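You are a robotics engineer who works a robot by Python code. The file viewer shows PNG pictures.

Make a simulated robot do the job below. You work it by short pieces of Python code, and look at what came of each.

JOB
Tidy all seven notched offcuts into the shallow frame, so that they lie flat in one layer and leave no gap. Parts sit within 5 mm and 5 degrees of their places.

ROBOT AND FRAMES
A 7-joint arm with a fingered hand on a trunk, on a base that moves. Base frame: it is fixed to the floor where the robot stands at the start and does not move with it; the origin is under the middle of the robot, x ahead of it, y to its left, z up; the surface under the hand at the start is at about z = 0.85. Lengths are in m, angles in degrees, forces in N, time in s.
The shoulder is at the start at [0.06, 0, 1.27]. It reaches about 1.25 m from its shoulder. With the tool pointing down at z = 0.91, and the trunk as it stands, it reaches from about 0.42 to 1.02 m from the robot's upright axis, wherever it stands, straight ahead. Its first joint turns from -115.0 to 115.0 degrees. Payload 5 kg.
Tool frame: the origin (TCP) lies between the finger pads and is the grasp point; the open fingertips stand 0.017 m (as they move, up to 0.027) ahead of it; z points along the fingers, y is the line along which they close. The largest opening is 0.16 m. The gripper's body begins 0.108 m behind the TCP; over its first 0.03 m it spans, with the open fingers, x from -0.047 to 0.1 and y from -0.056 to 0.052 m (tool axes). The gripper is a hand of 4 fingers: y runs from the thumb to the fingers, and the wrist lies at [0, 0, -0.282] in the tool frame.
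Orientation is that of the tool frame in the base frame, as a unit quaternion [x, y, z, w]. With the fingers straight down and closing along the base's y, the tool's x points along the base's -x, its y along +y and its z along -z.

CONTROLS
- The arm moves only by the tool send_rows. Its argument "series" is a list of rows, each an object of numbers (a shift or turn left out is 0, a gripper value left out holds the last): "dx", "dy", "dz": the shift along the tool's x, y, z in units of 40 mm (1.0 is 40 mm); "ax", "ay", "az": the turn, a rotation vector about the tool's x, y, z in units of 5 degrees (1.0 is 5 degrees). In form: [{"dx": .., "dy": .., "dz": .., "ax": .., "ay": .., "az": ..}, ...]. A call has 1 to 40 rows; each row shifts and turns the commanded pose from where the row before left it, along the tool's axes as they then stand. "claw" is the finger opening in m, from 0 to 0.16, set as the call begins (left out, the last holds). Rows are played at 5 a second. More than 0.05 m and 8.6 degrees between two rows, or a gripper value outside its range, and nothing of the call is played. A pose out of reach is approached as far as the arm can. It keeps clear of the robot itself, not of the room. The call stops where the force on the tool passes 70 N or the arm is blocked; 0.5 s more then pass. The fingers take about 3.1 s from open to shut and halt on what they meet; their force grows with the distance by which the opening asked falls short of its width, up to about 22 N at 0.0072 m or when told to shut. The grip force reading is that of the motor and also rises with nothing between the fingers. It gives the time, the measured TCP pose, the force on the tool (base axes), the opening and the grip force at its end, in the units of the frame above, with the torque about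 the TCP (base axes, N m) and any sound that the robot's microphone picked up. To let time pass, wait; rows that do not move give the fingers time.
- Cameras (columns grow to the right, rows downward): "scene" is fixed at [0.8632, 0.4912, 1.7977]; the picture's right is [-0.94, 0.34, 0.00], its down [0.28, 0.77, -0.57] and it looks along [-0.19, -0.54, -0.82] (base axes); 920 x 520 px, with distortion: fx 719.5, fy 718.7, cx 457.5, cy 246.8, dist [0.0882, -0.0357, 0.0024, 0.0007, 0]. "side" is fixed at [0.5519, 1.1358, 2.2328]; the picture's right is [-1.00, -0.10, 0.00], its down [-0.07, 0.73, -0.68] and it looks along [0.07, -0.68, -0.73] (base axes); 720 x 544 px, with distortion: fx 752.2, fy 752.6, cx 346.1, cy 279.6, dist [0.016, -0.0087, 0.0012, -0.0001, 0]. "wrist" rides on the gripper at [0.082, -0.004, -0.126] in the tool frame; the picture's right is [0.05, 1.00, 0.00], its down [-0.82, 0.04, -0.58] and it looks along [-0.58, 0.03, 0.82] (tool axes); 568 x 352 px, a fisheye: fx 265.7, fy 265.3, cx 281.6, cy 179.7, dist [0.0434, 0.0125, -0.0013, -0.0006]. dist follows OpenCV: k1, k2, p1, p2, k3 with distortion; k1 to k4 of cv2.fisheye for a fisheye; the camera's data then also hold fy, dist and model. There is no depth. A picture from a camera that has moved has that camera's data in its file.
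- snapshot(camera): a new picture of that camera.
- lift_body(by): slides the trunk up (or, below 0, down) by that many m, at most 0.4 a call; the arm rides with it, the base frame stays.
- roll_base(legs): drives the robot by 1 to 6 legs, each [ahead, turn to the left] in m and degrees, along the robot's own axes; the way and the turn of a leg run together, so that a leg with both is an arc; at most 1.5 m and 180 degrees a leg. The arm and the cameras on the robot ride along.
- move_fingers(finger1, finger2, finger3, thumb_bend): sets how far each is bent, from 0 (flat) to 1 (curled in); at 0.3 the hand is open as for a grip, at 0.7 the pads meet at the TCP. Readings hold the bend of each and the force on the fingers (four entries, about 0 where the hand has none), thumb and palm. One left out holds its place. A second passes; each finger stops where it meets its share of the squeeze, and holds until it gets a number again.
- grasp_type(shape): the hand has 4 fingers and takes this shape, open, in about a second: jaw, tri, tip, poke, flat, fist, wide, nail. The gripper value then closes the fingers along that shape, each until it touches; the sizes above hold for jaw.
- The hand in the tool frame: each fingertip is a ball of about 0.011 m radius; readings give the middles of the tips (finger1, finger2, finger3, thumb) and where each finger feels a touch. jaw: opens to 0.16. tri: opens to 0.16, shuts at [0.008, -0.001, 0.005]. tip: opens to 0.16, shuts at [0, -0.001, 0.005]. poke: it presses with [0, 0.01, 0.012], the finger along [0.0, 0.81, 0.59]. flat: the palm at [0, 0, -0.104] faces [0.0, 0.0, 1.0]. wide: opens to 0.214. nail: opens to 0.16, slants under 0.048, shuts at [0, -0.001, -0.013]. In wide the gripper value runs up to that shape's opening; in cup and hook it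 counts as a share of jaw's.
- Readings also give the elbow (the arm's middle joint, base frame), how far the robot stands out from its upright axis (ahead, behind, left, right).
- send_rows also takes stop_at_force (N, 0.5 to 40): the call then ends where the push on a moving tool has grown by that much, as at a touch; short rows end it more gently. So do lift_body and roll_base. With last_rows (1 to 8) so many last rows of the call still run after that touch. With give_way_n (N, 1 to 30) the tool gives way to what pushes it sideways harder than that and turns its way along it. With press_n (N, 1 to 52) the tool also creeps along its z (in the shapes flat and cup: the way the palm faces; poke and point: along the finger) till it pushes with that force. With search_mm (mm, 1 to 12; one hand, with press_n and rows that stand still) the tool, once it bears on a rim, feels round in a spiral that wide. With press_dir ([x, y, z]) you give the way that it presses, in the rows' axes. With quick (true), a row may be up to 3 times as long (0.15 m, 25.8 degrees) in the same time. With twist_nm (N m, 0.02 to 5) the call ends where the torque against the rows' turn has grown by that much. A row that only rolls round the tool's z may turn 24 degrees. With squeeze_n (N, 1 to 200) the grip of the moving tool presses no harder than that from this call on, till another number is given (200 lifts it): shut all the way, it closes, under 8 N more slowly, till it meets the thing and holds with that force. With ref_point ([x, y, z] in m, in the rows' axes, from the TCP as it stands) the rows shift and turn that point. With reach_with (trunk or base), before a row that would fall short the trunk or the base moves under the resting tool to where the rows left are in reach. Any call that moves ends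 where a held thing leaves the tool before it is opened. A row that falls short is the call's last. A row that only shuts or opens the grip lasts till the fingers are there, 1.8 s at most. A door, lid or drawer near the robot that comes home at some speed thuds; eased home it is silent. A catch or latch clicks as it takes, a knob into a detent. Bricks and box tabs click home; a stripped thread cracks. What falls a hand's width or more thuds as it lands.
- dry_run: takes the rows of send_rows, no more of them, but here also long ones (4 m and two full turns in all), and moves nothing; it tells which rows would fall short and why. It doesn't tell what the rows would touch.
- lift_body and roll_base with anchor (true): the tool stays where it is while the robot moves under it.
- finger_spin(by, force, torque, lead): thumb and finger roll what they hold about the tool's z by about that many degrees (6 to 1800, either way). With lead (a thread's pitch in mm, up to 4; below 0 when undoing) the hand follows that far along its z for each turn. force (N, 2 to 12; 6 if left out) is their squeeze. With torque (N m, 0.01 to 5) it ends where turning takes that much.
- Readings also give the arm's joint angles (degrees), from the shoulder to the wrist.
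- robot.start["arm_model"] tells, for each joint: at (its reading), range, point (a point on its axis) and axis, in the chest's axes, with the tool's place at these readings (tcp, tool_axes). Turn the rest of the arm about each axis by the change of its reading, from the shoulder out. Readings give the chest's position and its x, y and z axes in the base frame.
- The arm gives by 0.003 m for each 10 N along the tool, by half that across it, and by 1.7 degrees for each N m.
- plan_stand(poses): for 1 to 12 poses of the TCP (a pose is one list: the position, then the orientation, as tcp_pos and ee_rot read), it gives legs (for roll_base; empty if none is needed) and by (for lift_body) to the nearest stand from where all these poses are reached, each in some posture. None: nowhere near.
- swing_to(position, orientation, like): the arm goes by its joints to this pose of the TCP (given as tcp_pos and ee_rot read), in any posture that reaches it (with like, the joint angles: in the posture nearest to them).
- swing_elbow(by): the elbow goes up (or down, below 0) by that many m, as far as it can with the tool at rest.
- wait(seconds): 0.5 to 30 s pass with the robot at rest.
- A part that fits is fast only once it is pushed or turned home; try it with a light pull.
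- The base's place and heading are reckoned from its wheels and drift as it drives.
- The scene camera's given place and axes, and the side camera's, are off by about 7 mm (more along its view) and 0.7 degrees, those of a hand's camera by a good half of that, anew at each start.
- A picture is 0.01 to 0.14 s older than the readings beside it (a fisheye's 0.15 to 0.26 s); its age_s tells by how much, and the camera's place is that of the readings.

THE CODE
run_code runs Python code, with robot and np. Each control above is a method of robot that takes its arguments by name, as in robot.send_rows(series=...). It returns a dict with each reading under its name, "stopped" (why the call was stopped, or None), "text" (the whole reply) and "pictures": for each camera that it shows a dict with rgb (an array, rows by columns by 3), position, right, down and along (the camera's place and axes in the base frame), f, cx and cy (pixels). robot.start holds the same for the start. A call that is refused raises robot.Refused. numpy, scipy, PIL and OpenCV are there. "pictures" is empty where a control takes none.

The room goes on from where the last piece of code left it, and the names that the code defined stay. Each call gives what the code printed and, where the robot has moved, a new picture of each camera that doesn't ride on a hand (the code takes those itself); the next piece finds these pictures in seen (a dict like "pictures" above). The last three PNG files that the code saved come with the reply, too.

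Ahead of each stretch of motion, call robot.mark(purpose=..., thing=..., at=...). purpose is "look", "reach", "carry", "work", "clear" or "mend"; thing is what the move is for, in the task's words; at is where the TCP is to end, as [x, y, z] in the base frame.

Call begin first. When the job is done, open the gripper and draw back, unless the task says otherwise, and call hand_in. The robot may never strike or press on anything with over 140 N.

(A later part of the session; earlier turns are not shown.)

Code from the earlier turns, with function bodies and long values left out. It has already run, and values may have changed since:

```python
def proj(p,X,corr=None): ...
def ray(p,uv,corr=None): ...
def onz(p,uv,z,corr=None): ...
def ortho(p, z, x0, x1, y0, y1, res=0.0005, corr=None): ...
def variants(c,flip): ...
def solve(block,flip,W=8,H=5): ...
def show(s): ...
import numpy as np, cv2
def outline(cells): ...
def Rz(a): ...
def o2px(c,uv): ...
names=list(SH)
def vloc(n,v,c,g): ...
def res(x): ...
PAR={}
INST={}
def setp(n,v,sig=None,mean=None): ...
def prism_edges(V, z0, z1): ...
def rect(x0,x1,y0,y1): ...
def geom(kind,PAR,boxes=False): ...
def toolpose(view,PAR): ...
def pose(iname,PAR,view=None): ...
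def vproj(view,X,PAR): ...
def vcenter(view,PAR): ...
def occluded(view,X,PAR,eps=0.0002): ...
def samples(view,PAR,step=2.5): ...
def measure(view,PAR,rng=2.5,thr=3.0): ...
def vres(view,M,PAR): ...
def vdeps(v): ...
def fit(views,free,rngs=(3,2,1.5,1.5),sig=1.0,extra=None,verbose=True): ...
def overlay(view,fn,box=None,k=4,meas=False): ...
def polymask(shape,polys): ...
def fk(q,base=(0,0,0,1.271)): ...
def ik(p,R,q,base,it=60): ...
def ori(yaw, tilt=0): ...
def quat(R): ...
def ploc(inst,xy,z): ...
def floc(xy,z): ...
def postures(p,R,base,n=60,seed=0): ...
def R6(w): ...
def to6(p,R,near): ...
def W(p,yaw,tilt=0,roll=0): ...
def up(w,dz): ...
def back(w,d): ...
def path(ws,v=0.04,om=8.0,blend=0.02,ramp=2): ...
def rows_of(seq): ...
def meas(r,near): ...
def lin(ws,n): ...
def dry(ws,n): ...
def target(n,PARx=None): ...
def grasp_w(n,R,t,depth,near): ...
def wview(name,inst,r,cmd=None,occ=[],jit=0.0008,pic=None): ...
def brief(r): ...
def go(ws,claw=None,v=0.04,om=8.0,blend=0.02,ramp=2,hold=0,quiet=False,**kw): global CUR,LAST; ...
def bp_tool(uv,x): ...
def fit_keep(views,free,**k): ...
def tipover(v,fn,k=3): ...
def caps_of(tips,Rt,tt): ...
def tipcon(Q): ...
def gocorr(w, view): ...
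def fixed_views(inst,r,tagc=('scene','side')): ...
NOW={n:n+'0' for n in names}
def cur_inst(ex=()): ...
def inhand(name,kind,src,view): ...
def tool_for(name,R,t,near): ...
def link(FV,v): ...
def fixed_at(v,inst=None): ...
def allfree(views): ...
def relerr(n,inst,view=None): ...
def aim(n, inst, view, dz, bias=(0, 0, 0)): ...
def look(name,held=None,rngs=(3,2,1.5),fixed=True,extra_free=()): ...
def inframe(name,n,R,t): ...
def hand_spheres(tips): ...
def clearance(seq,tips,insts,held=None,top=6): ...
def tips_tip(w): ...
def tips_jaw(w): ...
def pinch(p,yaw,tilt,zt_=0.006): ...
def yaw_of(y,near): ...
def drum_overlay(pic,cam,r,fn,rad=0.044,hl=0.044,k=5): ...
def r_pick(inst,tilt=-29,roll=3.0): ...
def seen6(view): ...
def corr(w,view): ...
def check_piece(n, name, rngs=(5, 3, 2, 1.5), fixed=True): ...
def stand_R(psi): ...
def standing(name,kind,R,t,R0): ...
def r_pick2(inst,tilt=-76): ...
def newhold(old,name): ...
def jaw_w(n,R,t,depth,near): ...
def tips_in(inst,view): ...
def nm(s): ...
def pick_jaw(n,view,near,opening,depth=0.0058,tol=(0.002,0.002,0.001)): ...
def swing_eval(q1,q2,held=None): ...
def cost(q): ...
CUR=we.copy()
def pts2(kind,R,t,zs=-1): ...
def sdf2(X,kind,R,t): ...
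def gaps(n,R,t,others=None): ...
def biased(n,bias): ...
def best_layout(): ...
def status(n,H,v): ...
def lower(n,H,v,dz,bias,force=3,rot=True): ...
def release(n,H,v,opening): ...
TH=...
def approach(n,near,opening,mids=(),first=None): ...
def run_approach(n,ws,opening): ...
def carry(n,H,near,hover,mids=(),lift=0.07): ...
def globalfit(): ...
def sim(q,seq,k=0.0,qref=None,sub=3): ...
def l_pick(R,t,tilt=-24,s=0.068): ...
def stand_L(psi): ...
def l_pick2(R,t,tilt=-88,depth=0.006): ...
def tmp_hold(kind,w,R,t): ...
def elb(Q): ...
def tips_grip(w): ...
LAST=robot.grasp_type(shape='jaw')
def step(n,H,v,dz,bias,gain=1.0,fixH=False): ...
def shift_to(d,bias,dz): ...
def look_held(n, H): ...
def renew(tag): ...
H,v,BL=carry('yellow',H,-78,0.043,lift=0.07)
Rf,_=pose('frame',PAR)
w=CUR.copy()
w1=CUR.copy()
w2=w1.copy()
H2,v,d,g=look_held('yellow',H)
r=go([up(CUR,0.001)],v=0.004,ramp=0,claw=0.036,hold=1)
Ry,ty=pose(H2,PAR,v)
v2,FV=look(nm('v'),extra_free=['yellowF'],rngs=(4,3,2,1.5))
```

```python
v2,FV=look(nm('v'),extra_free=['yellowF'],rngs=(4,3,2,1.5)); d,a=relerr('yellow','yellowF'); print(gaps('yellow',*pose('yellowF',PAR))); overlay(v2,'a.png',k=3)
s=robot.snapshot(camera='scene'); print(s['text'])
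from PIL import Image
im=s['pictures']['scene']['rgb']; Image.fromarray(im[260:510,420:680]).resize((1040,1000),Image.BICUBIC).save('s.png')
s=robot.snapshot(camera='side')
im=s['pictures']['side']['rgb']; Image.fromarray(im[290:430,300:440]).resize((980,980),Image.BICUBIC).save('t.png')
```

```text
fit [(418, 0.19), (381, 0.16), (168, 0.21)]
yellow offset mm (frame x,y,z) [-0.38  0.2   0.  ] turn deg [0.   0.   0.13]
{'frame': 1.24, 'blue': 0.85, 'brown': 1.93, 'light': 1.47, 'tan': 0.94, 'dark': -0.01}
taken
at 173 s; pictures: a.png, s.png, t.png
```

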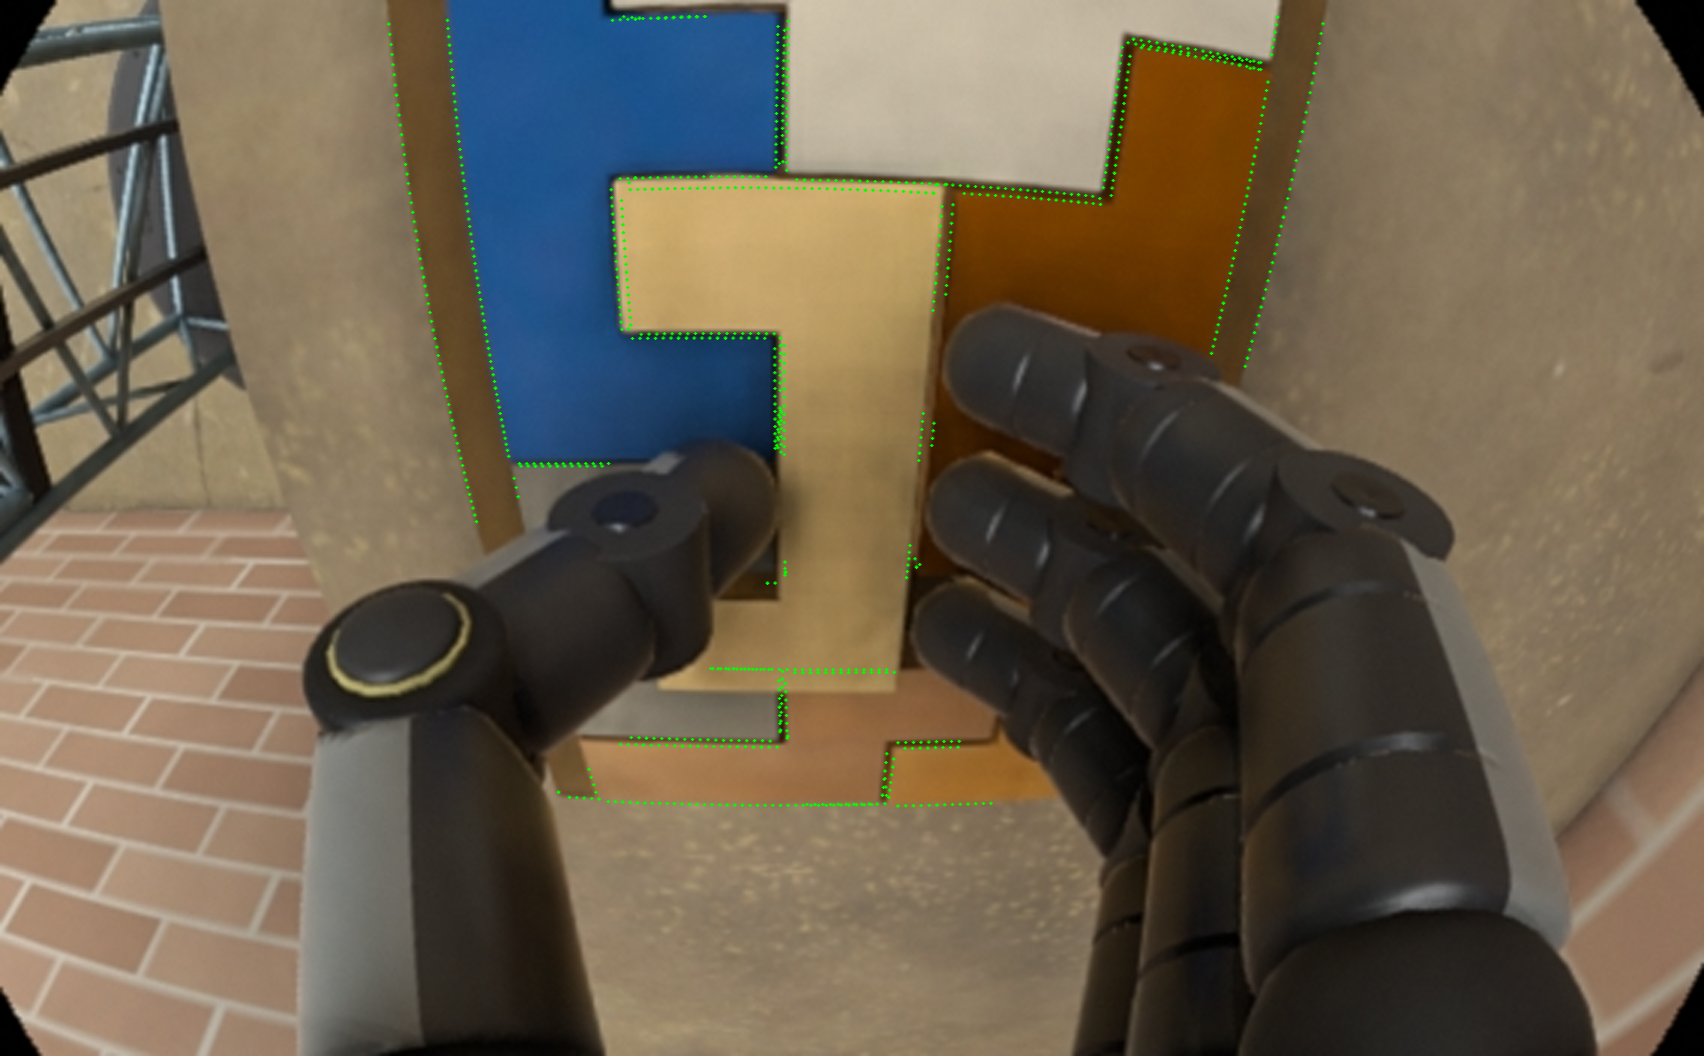

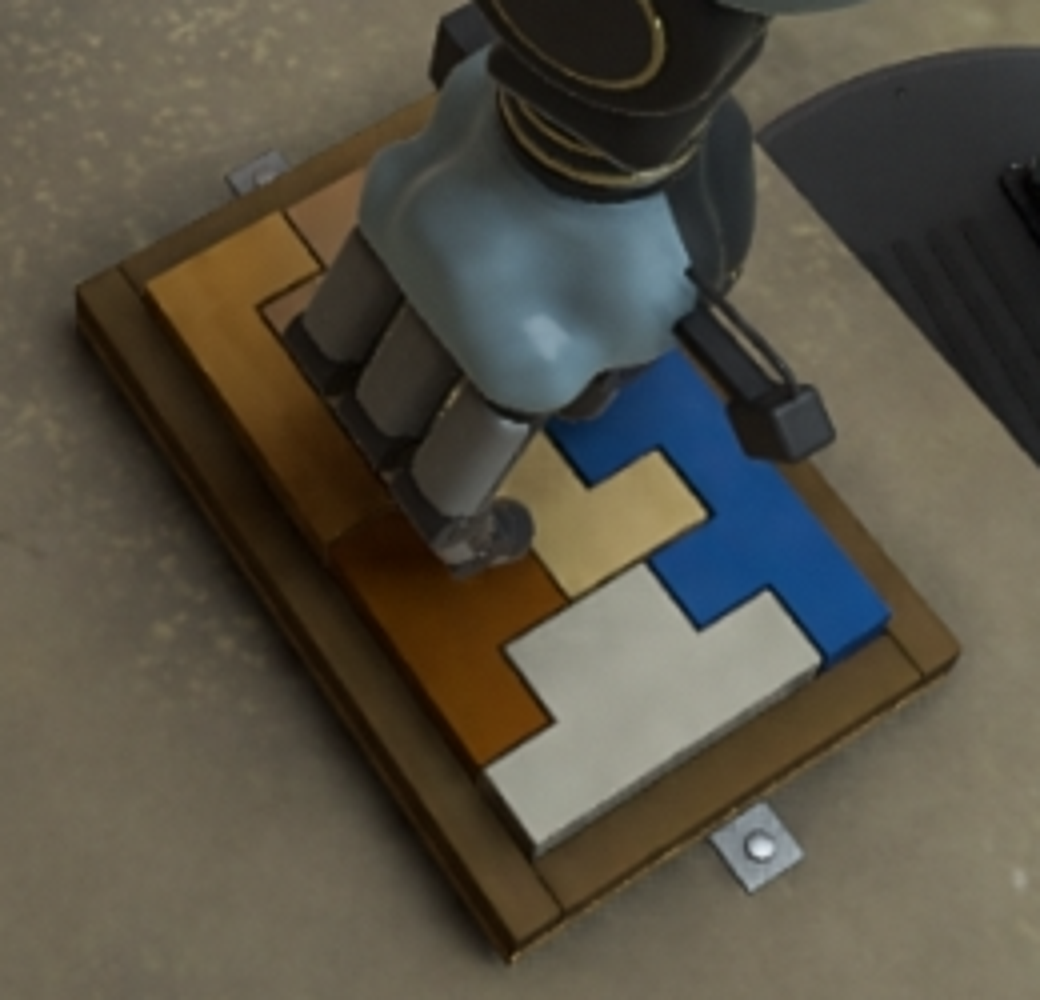

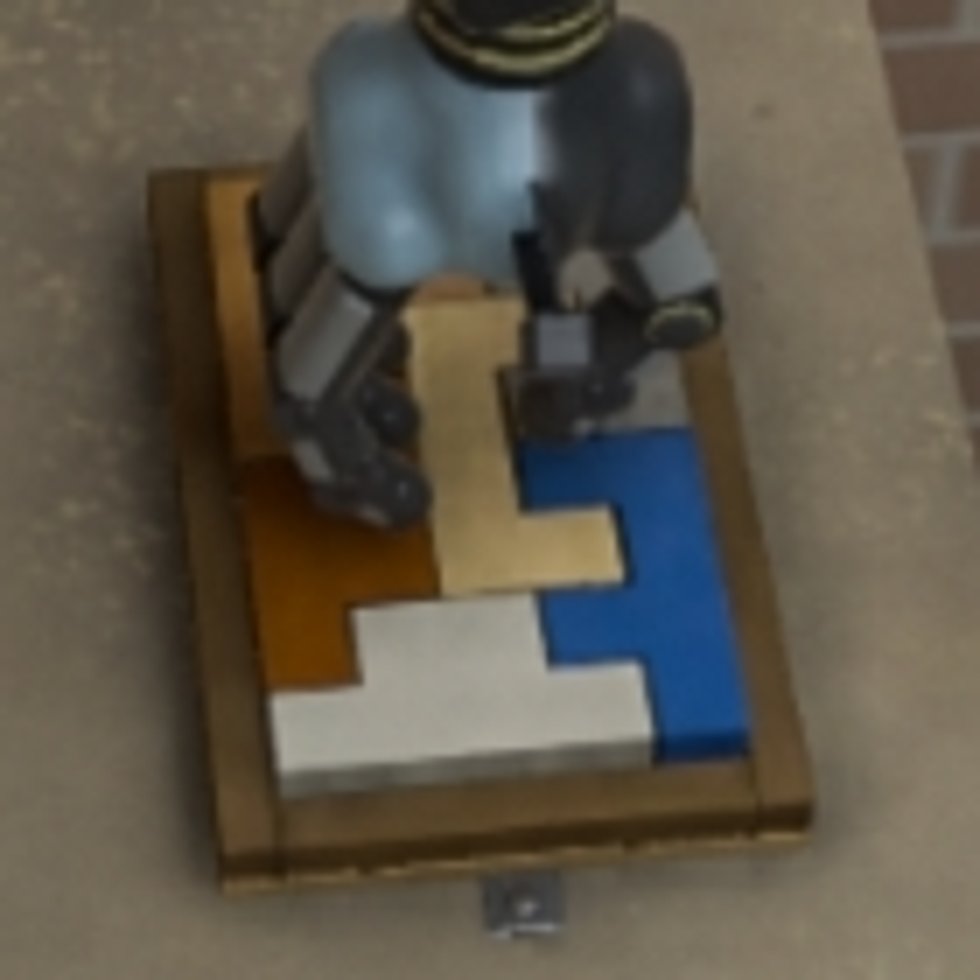

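```python
from scipy.spatial.transform import Rotation as Rot
print(INST[H2], PAR[H2], NOW)
sv=NOW.pop('yellow',None)
res=[]
for sg in [1,-1]:
    H3=nm('yellowH'); INST[H3]=dict(INST[H2]); p=PAR[H2].copy(); p[1]+=sg*np.radians(3.5); p[5]+=0.0185
    setp(H3,p,[0.05]*3+[0.004]*3)
    print(sg); status('yellow',H3,v2); res.append(H3)
```

```text
{'kind': 'yellow', 'on': 'hand', 'R0': array([[ 1.    , -0.0014, -0.001 ],
       [-0.0014, -0.9994,  0.0359],
       [-0.0011, -0.0359, -0.9994]])} [ 0.0065  0.0021  0.0019 -0.0001 -0.0151  0.0133] {'blue': 'blueG', 'brown': 'brownG', 'light': 'lightG', 'tan': 'tanG', 'dark': 'darkG', 'orange': 'orangeG', 'yellow': 'yellowF'}
1
yellow offset mm (frame x,y,z) [-1.3   0.37  4.05] turn deg [ 0.    3.63 -0.37]
   gaps {'frame': 1.44, 'blue': -0.09, 'brown': 1.27, 'light': -0.42, 'tan': 2.6, 'dark': 0.7}
-1
yellow offset mm (frame x,y,z) [-1.3   0.37  4.05] turn deg [-0.03 -3.36 -0.64]
   gaps {'frame': 1.54, 'blue': 0.88, 'brown': 1.0, 'light': 1.48, 'tan': 0.66, 'dark': 0.11}
at 173 s; pictures: none, as the robot has not moved
```

```python
H3=res[1]
v3,FV=look(nm('v'),H3,rngs=(5,4,3,2,1.5)); d,a,g=status('yellow',H3,v3); overlay(v3,'a.png',k=3)
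print(seen6(v3),CUR)
Rf,tf=pose('frame',PAR); Rt,tt=toolpose(v3,PAR)
print('tips in frame',[(Rf.T@(Rt@np.array(tp)+tt-tf)*1000).round(1) for tp in LAST['fingertips']], tf)
Ry,ty=pose(H3,PAR,v3); print(Rf.T@(ty-tf)*1000, Rf.T@Ry)
```

```text
fit [(373, 0.12), (382, 0.16), (170, 0.21)]
yellow offset mm (frame x,y,z) [-0.7  -0.88  6.33] turn deg [-0.38 -3.41 -0.39]
   gaps {'frame': 2.75, 'blue': 0.26, 'brown': 2.58, 'light': 2.1, 'tan': 0.14, 'dark': -0.52}
[  0.6011   0.1227   0.9119 -78.5653   0.0297  -2.4137] [  0.6014   0.1231   0.9106 -78.4675  -0.0783  -2.4526]
tips in frame [array([-30.4,  24. ,  55.8]), array([-0.2, 24.2, 55.3]), array([30.3, 22.9, 55.3]), array([  0.1, -27.6,  56. ])] [0.6016 0.1224 0.8509]
[ -0.6963 -15.401   30.9377] [[-0.9982 -0.0071 -0.0594]
 [ 0.0067 -1.      0.0069]
 [-0.0595  0.0065  0.9982]]
at 173 s; pictures: a.png
```

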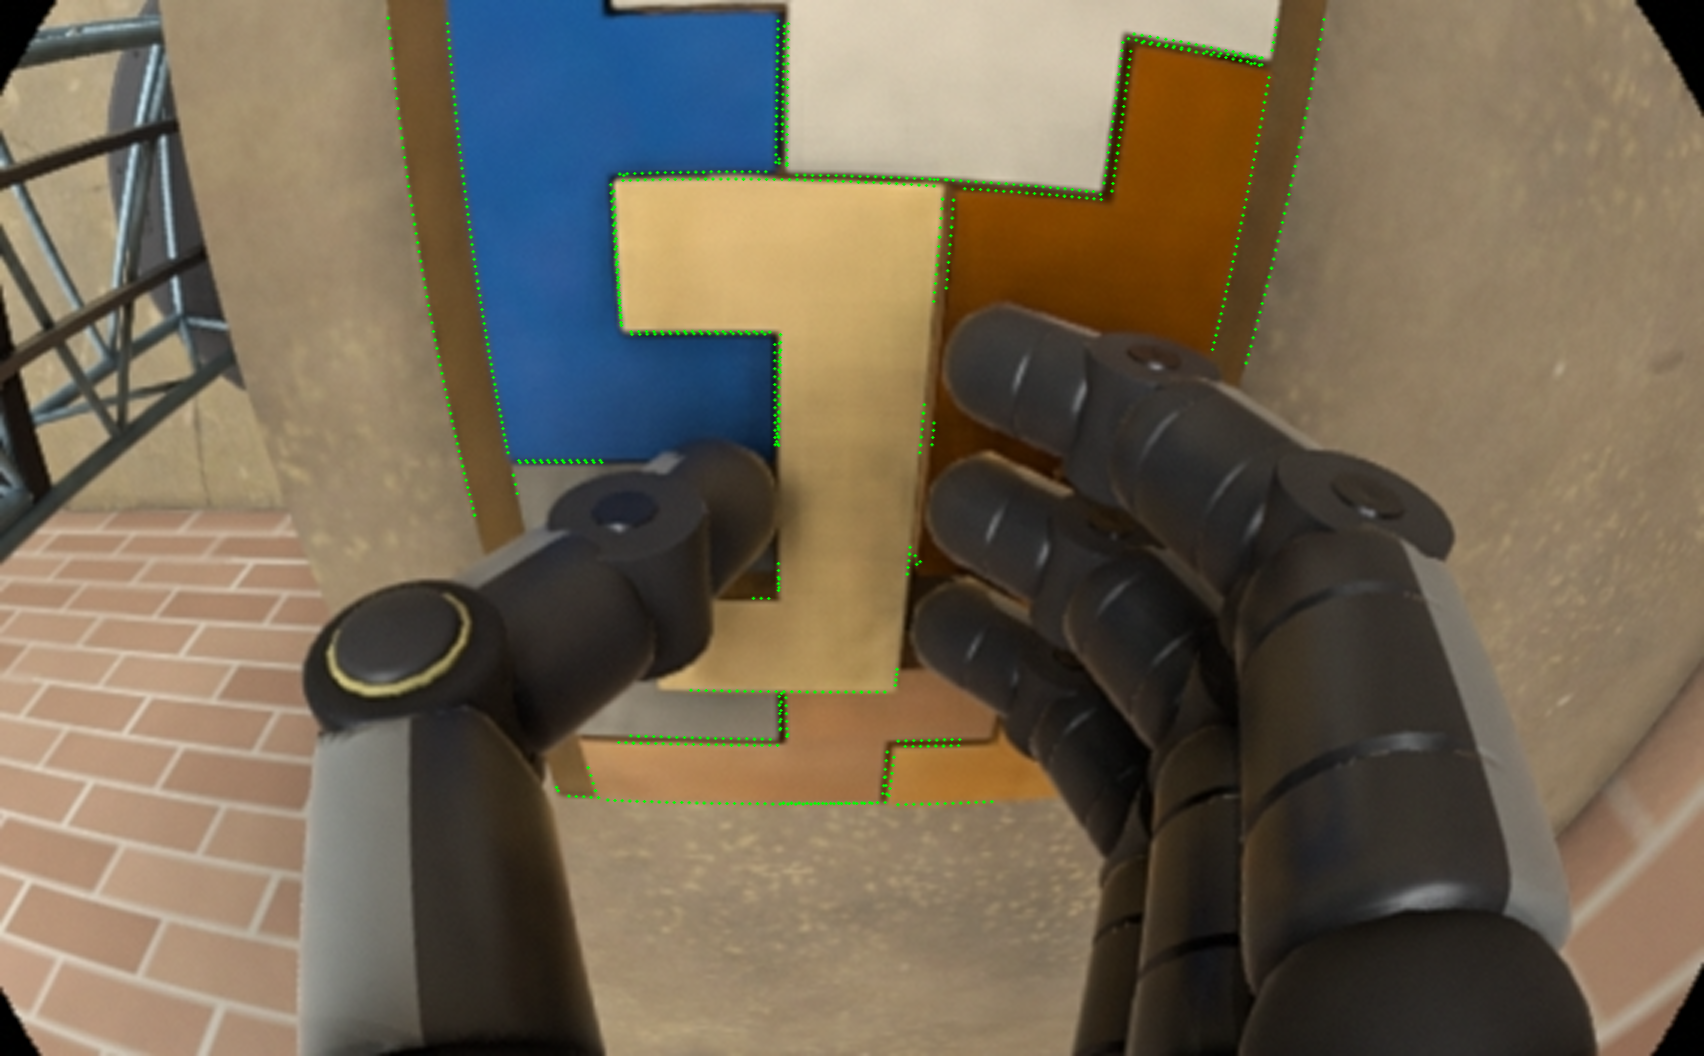

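```python
Ry3,ty3=pose(H3,PAR,v3)
r=go([up(CUR,0.010)],v=0.008,ramp=0,hold=1)
def free_yellow(Ry,ty):
    Hn=nm('yellowH'); v0=wview(nm('v'),cur_inst(),LAST,jit=0.0015); fit([v0]+fixed_at(v0),[v0['jit']],rngs=(3,2,1.5))
    Rt,tt=toolpose(v0,PAR)
    INST[Hn]=dict(kind='yellow',on='hand',R0=Rt.T@Ry); setp(Hn,np.r_[0,0,0,Rt.T@(ty-tt)],[0.05]*3+[0.004]*3)
    vv,FV=look(nm('v'),Hn,rngs=(5,4,3,2,1.5)); d,a,g=status('yellow',Hn,vv); overlay(vv,'a.png',k=3)
    return Hn,vv,d,a
H4,v4,d,a=free_yellow(Ry3,ty3)
```

```text
t 174.3 stop None tcp [  0.6008   0.1208   0.922  -78.5544   0.0086  -2.5235] F [1.1, -0.2, -0.1] T [0.01, -0.01, -0.02] w 0.0353 gf 0.0 ff [0.1, 0.0, 0.0, 0.1, 0.0, 0.0]
   tips [[0.03, 0.0287, 0.0067], [0.0002, 0.0281, 0.0066], [-0.0308, 0.0279, 0.0061], [0.0002, -0.031, 0.0045]] q [-53.8, 44.4, -42.7, 136.4, 80.6, 28.3, -69.0]
    joints allow a turn about the tool's z of: [240.0, -250.0]
   cmd [  0.6014   0.1231   0.9206 -78.4675  -0.0783  -2.4526]
fit [(406, 0.32), (413, 0.18), (185, 0.23)]
fit [(459, 0.2), (383, 0.16), (171, 0.21)]
yellow offset mm (frame x,y,z) [ 0.06  0.38 -0.35] turn deg [ 0.4  -0.35  0.63]
   gaps {'frame': 0.45, 'blue': 0.06, 'brown': 2.15, 'light': 1.93, 'tan': 0.65, 'dark': -0.79}
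at 174 s; pictures: scene, side, a.png
```

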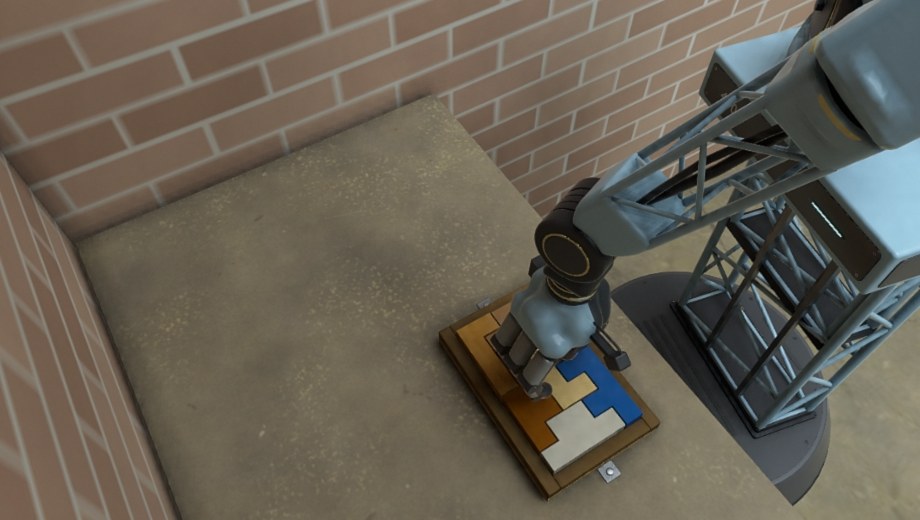

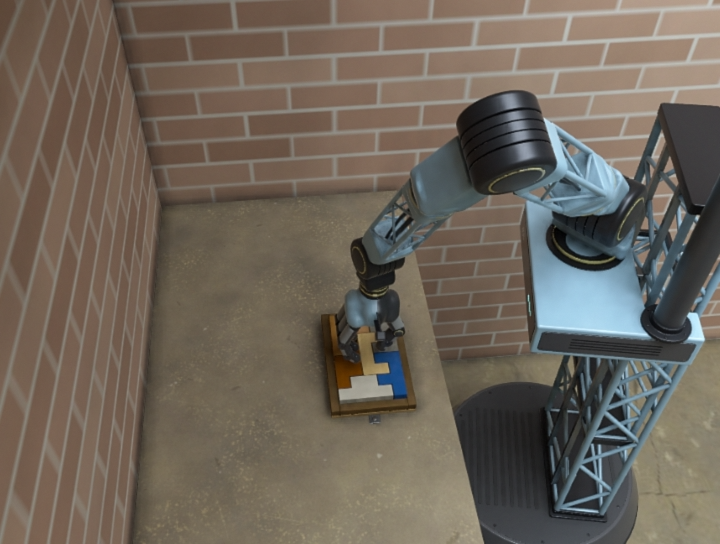

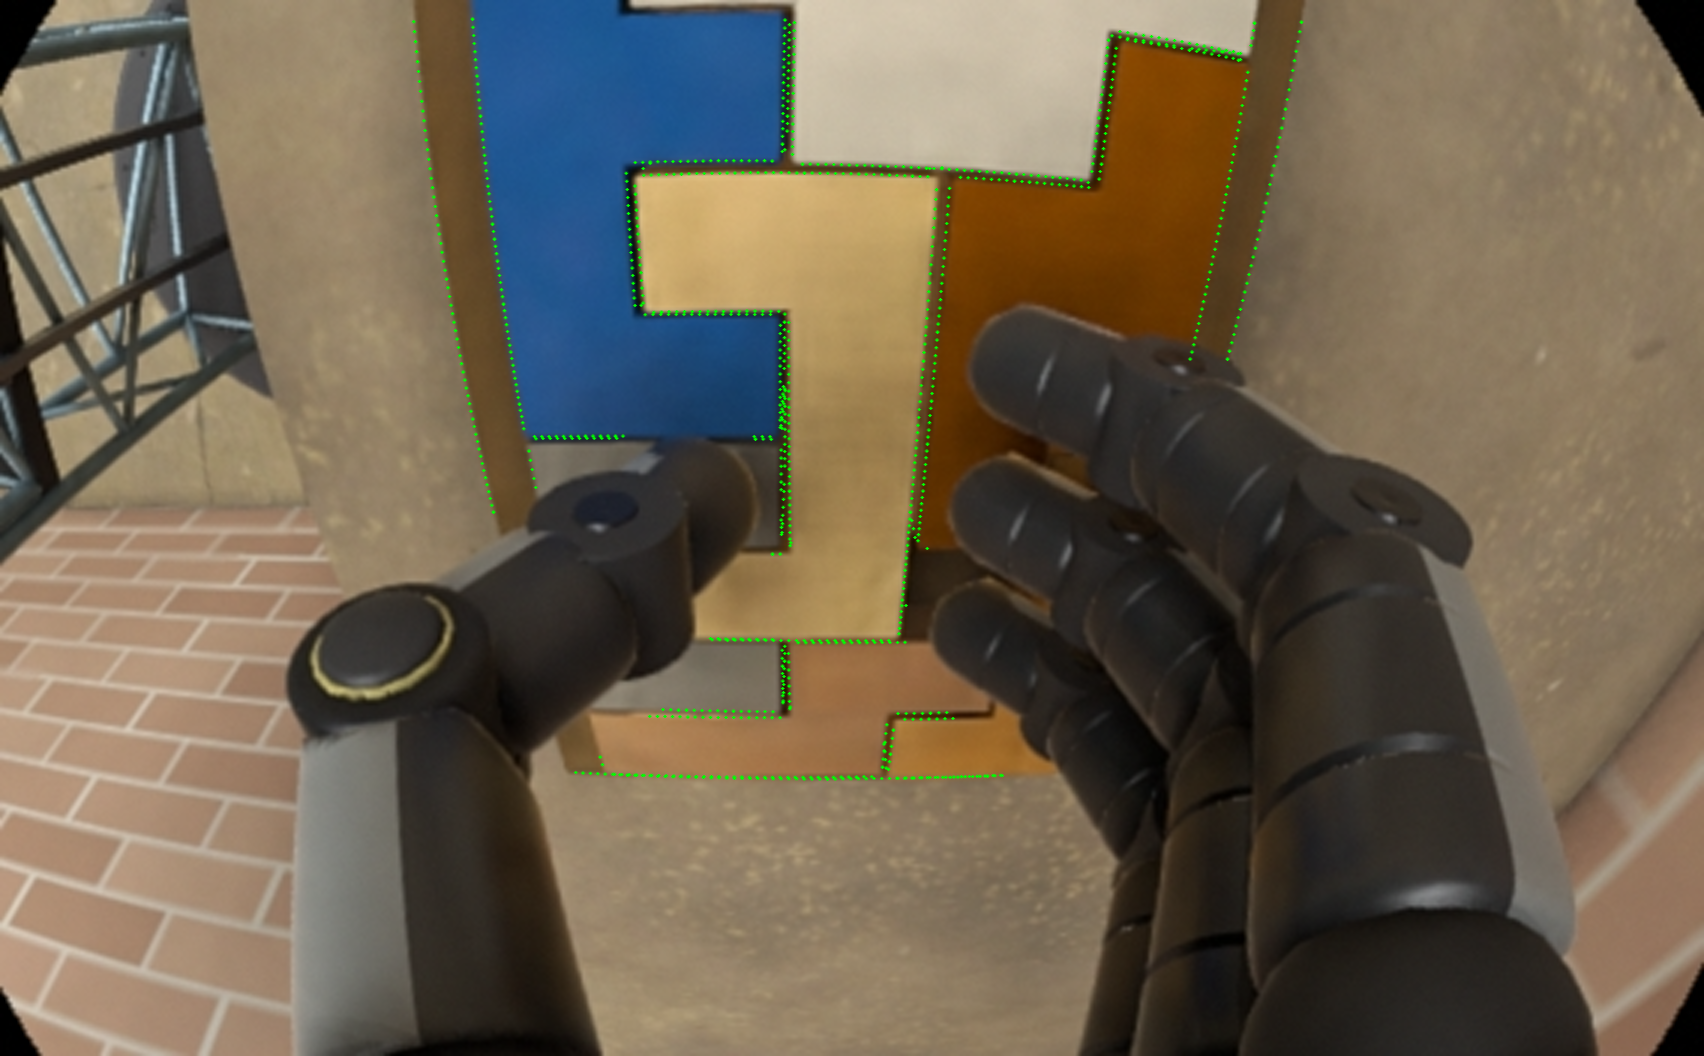

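```python
Ry4,ty4=pose(H4,PAR,v4); inframe('yellowK0','yellow',Ry4,ty4)
end=np.array([0.575,0.135,1.09,CUR[3],0,0])
ws=[up(CUR,0.05),end]
dr=robot.dry_run(series=rows_of(path([CUR]+ws))); print(dr['text'])
if 'every row' in dr['text']:
    robot.mark(purpose='clear',thing=TH['yellow'],at=list(map(float,end[:3])))
    r=go(ws,v=0.03,claw=0.16,hold=3); print(r['text'])
    s=robot.snapshot(camera='wrist'); im=s['pictures']['wrist']['rgb']; Image.fromarray(im).resize((1704,1056),Image.BICUBIC).save('w.png')
```

```text
every row is in reach
fingertips at the last pose, as now bent (base frame): [[0.597, 0.17, 1.085], [0.603, 0.141, 1.084], [0.609, 0.111, 1.085], [0.545, 0.129, 1.087]]
t 176.7 stop None tcp [  0.5747   0.1314   1.0893 -78.5541   0.2661  -0.2177] F [-0.8, 0.2, -0.3] T [-0.04, 0.0, 0.02] w 0.1588 gf 0.1 ff [0.0, 0.1, 0.0, 0.0, 0.0, 0.1]
   tips [[0.0298, 0.0912, 0.0058], [-0.0005, 0.0906, 0.0056], [-0.0299, 0.0911, 0.0056], [0.0003, -0.0919, 0.0052]] q [-79.7, 30.8, -72.0, 136.6, 45.5, 42.6, -37.9]
    mean force: [-0.55, -0.03, 0.12]
    joints allow a turn about the tool's z of: [240.0, -170.0]
   cmd [  0.575    0.135    1.09   -78.4675   0.       0.    ]
time: 176.7
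tcp_pos: [0.5747, 0.1314, 1.0893]
ee_rot: [0.633, 0.774, 0.0, 0.003]
ft_force: [-0.8, 0.2, -0.3]
mean force: [-0.55, -0.03, 0.12]
ft_torque: [-0.04, 0.0, 0.02]
grip_width: 0.1588
grip_force: 0.1
shape: jaw
bend: [0.3, 0.3, 0.3, 0.3]
finger forces: [0.0, 0.1, 0.0, 0.0, 0.0, 0.1]
fingertips: [[0.0298, 0.0912, 0.0058], [-0.0005, 0.0906, 0.0056], [-0.0299, 0.0911, 0.0056], [0.0003, -0.0919, 0.0052]]
joint angles: [-79.7, 30.8, -72.0, 136.6, 45.5, 42.6, -37.9]
elbow: [0.2604, 0.258, 1.689]
joints allow a turn about the tool's z of: [240.0, -170.0]
trunk travel left (down, up): [-0.621, 0.369]
robot x, y, heading: [0.1113, -0.0037, -0.1]
stands out: [0.572, 0.31, 0.35, 0.35]
chest position: [0.1123, 0.0006, 1.2661]
chest axes: [[1.0, -0.0003, -0.0001], [0.0003, 1.0, -0.0003], [0.0001, 0.0003, 1.0]]
at 177 s; pictures: scene, side, w.png
```

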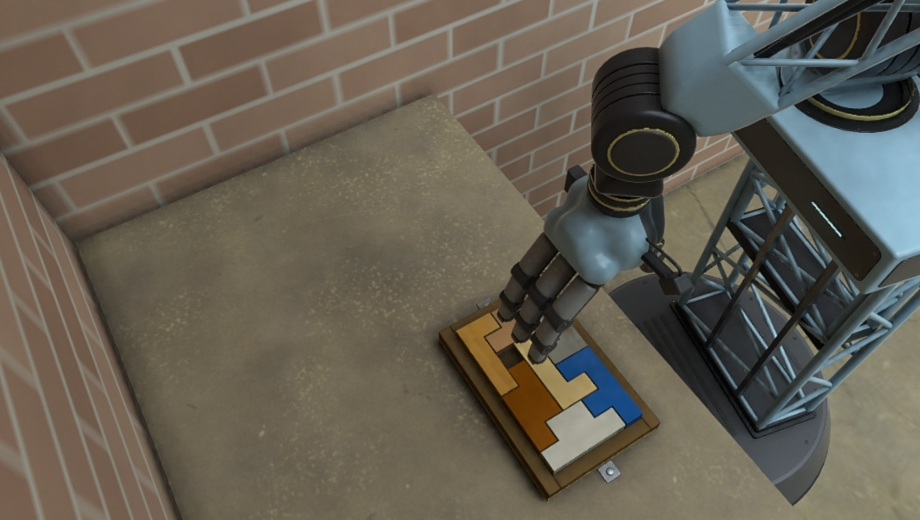

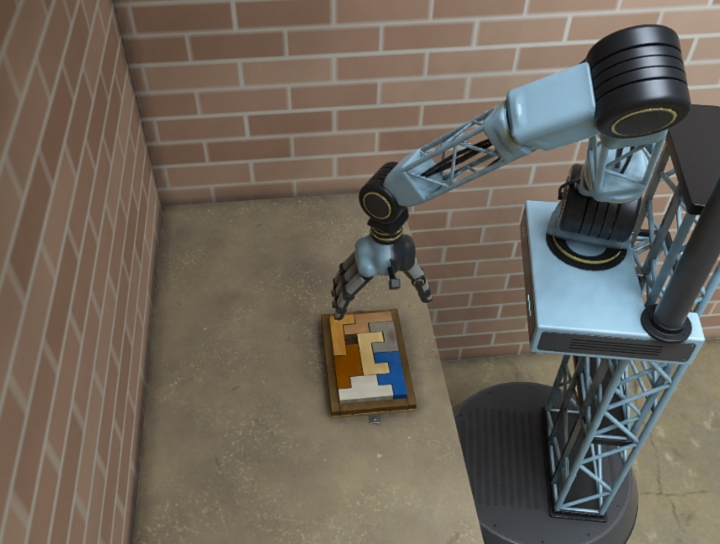

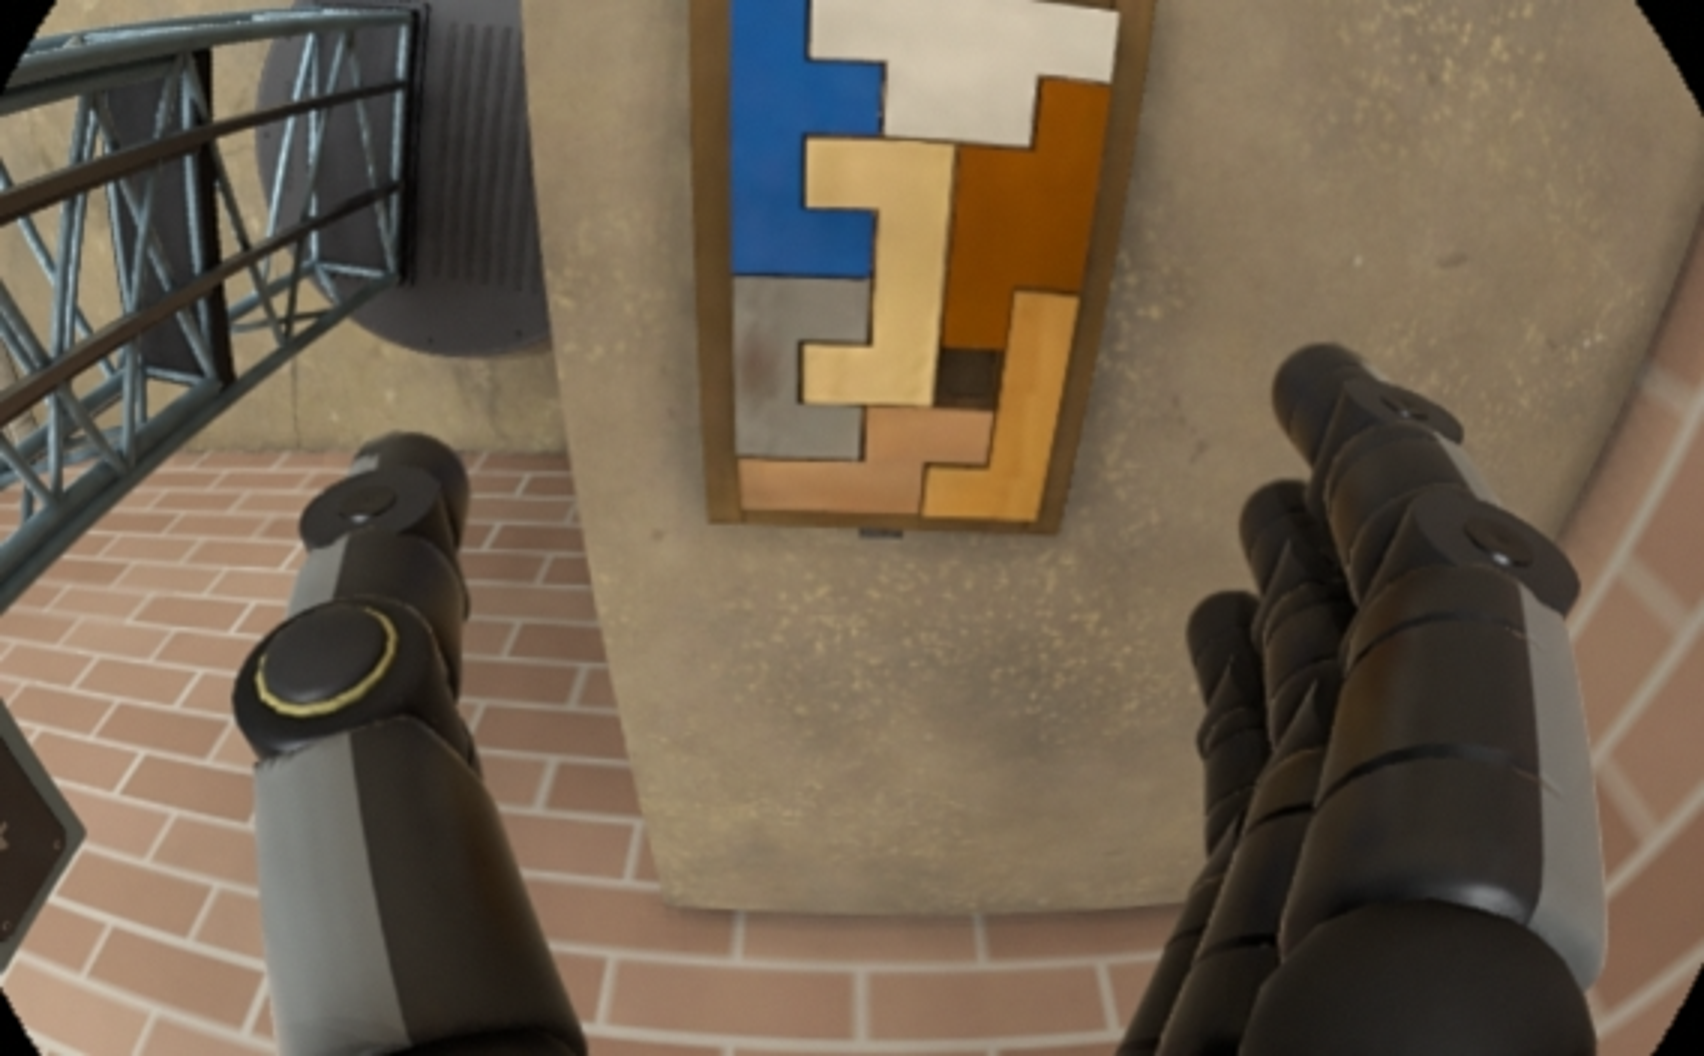

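```python
fr=renew('K')
vK,FV=look(nm('v'),extra_free=fr,rngs=(4,3,2,1.5))
for n in names: relerr(n,NOW[n])
overlay(vK,'a.png',k=3)
s=robot.snapshot(camera='scene'); im=s['pictures']['scene']['rgb']; Image.fromarray(im[260:510,420:680]).resize((1040,1000),Image.BICUBIC).save('s.png')
s=robot.snapshot(camera='side'); im=s['pictures']['side']['rgb']; Image.fromarray(im[295:435,300:440]).resize((980,980),Image.BICUBIC).save('t.png')
```

```text
fit [(394, 0.13), (478, 0.1), (205, 0.12)]
blue offset mm (frame x,y,z) [-1.12 -0.6   0.  ] turn deg [ 0.    0.   -0.07]
brown offset mm (frame x,y,z) [-0.6   0.87  0.  ] turn deg [0.   0.   0.27]
tan offset mm (frame x,y,z) [-0.83  0.82  0.  ] turn deg [0.   0.   0.29]
yellow offset mm (frame x,y,z) [-0.1   0.51  0.  ] turn deg [0.   0.   0.49]
orange offset mm (frame x,y,z) [0.12 0.76 0.  ] turn deg [0.   0.   0.04]
light offset mm (frame x,y,z) [-1.16  0.16  0.  ] turn deg [0.   0.   0.18]
dark offset mm (frame x,y,z) [-1.82 -0.62  0.  ] turn deg [ 0.    0.   -0.53]
at 177 s; pictures: a.png, s.png, t.png
```

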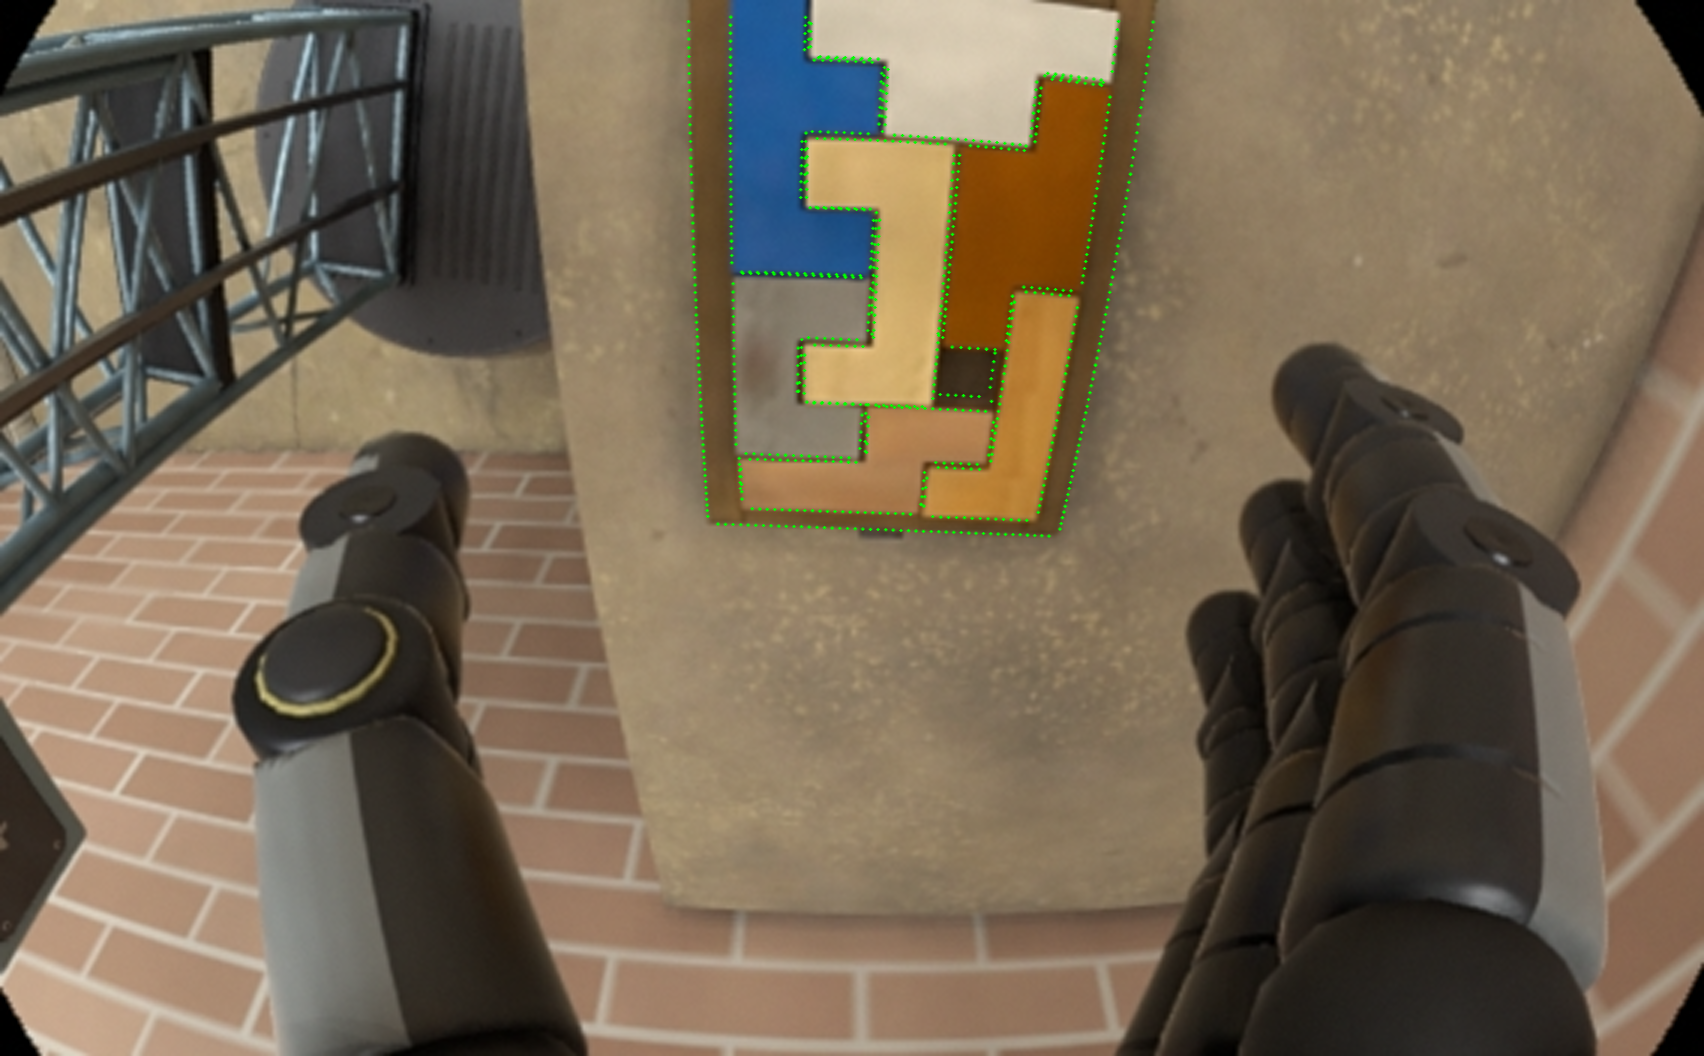

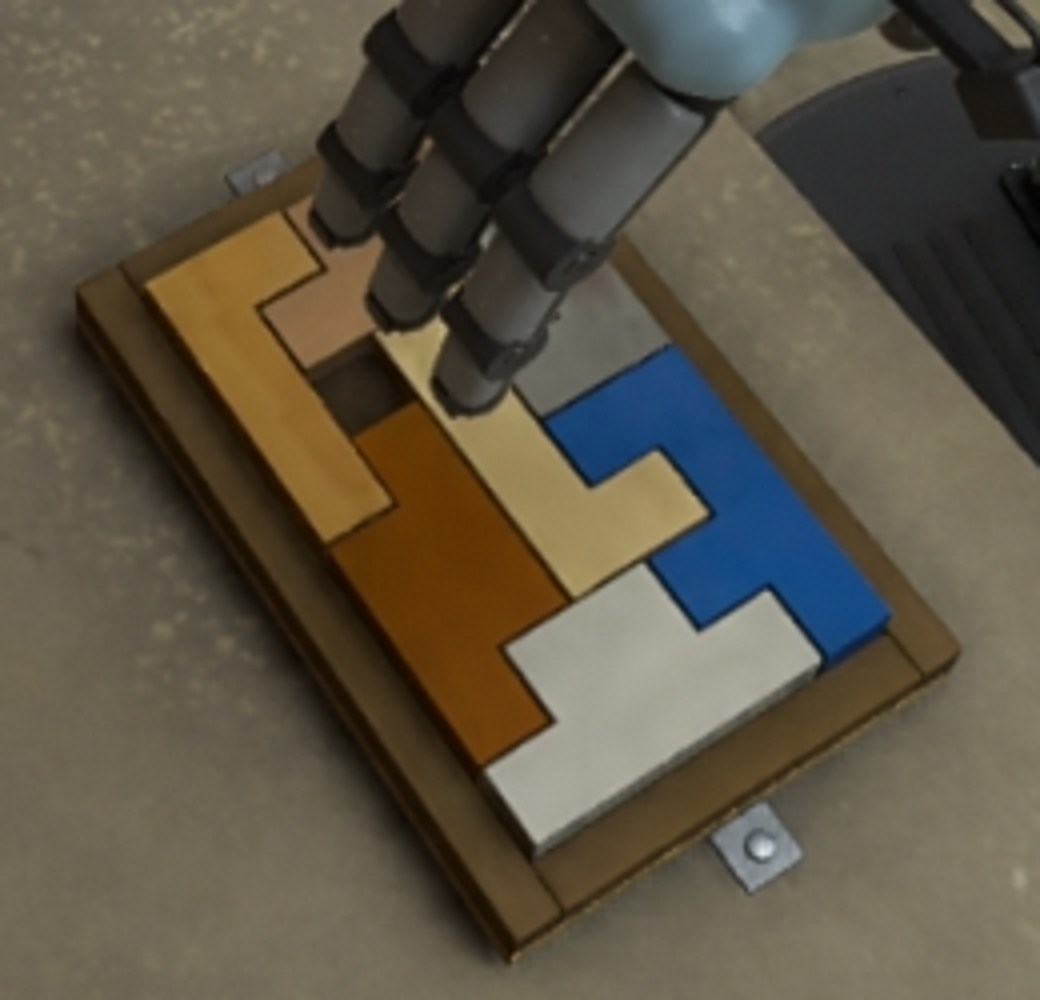

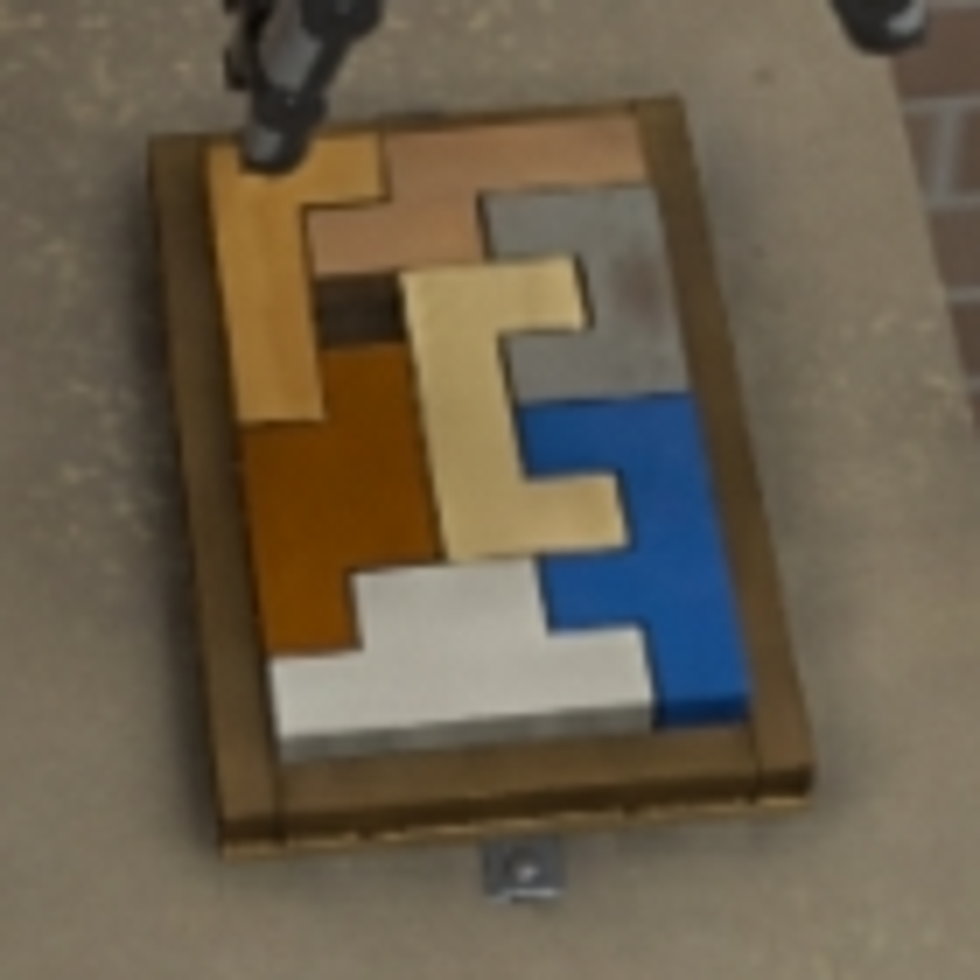

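Request:
hand_in()

```text
Handed in.
```

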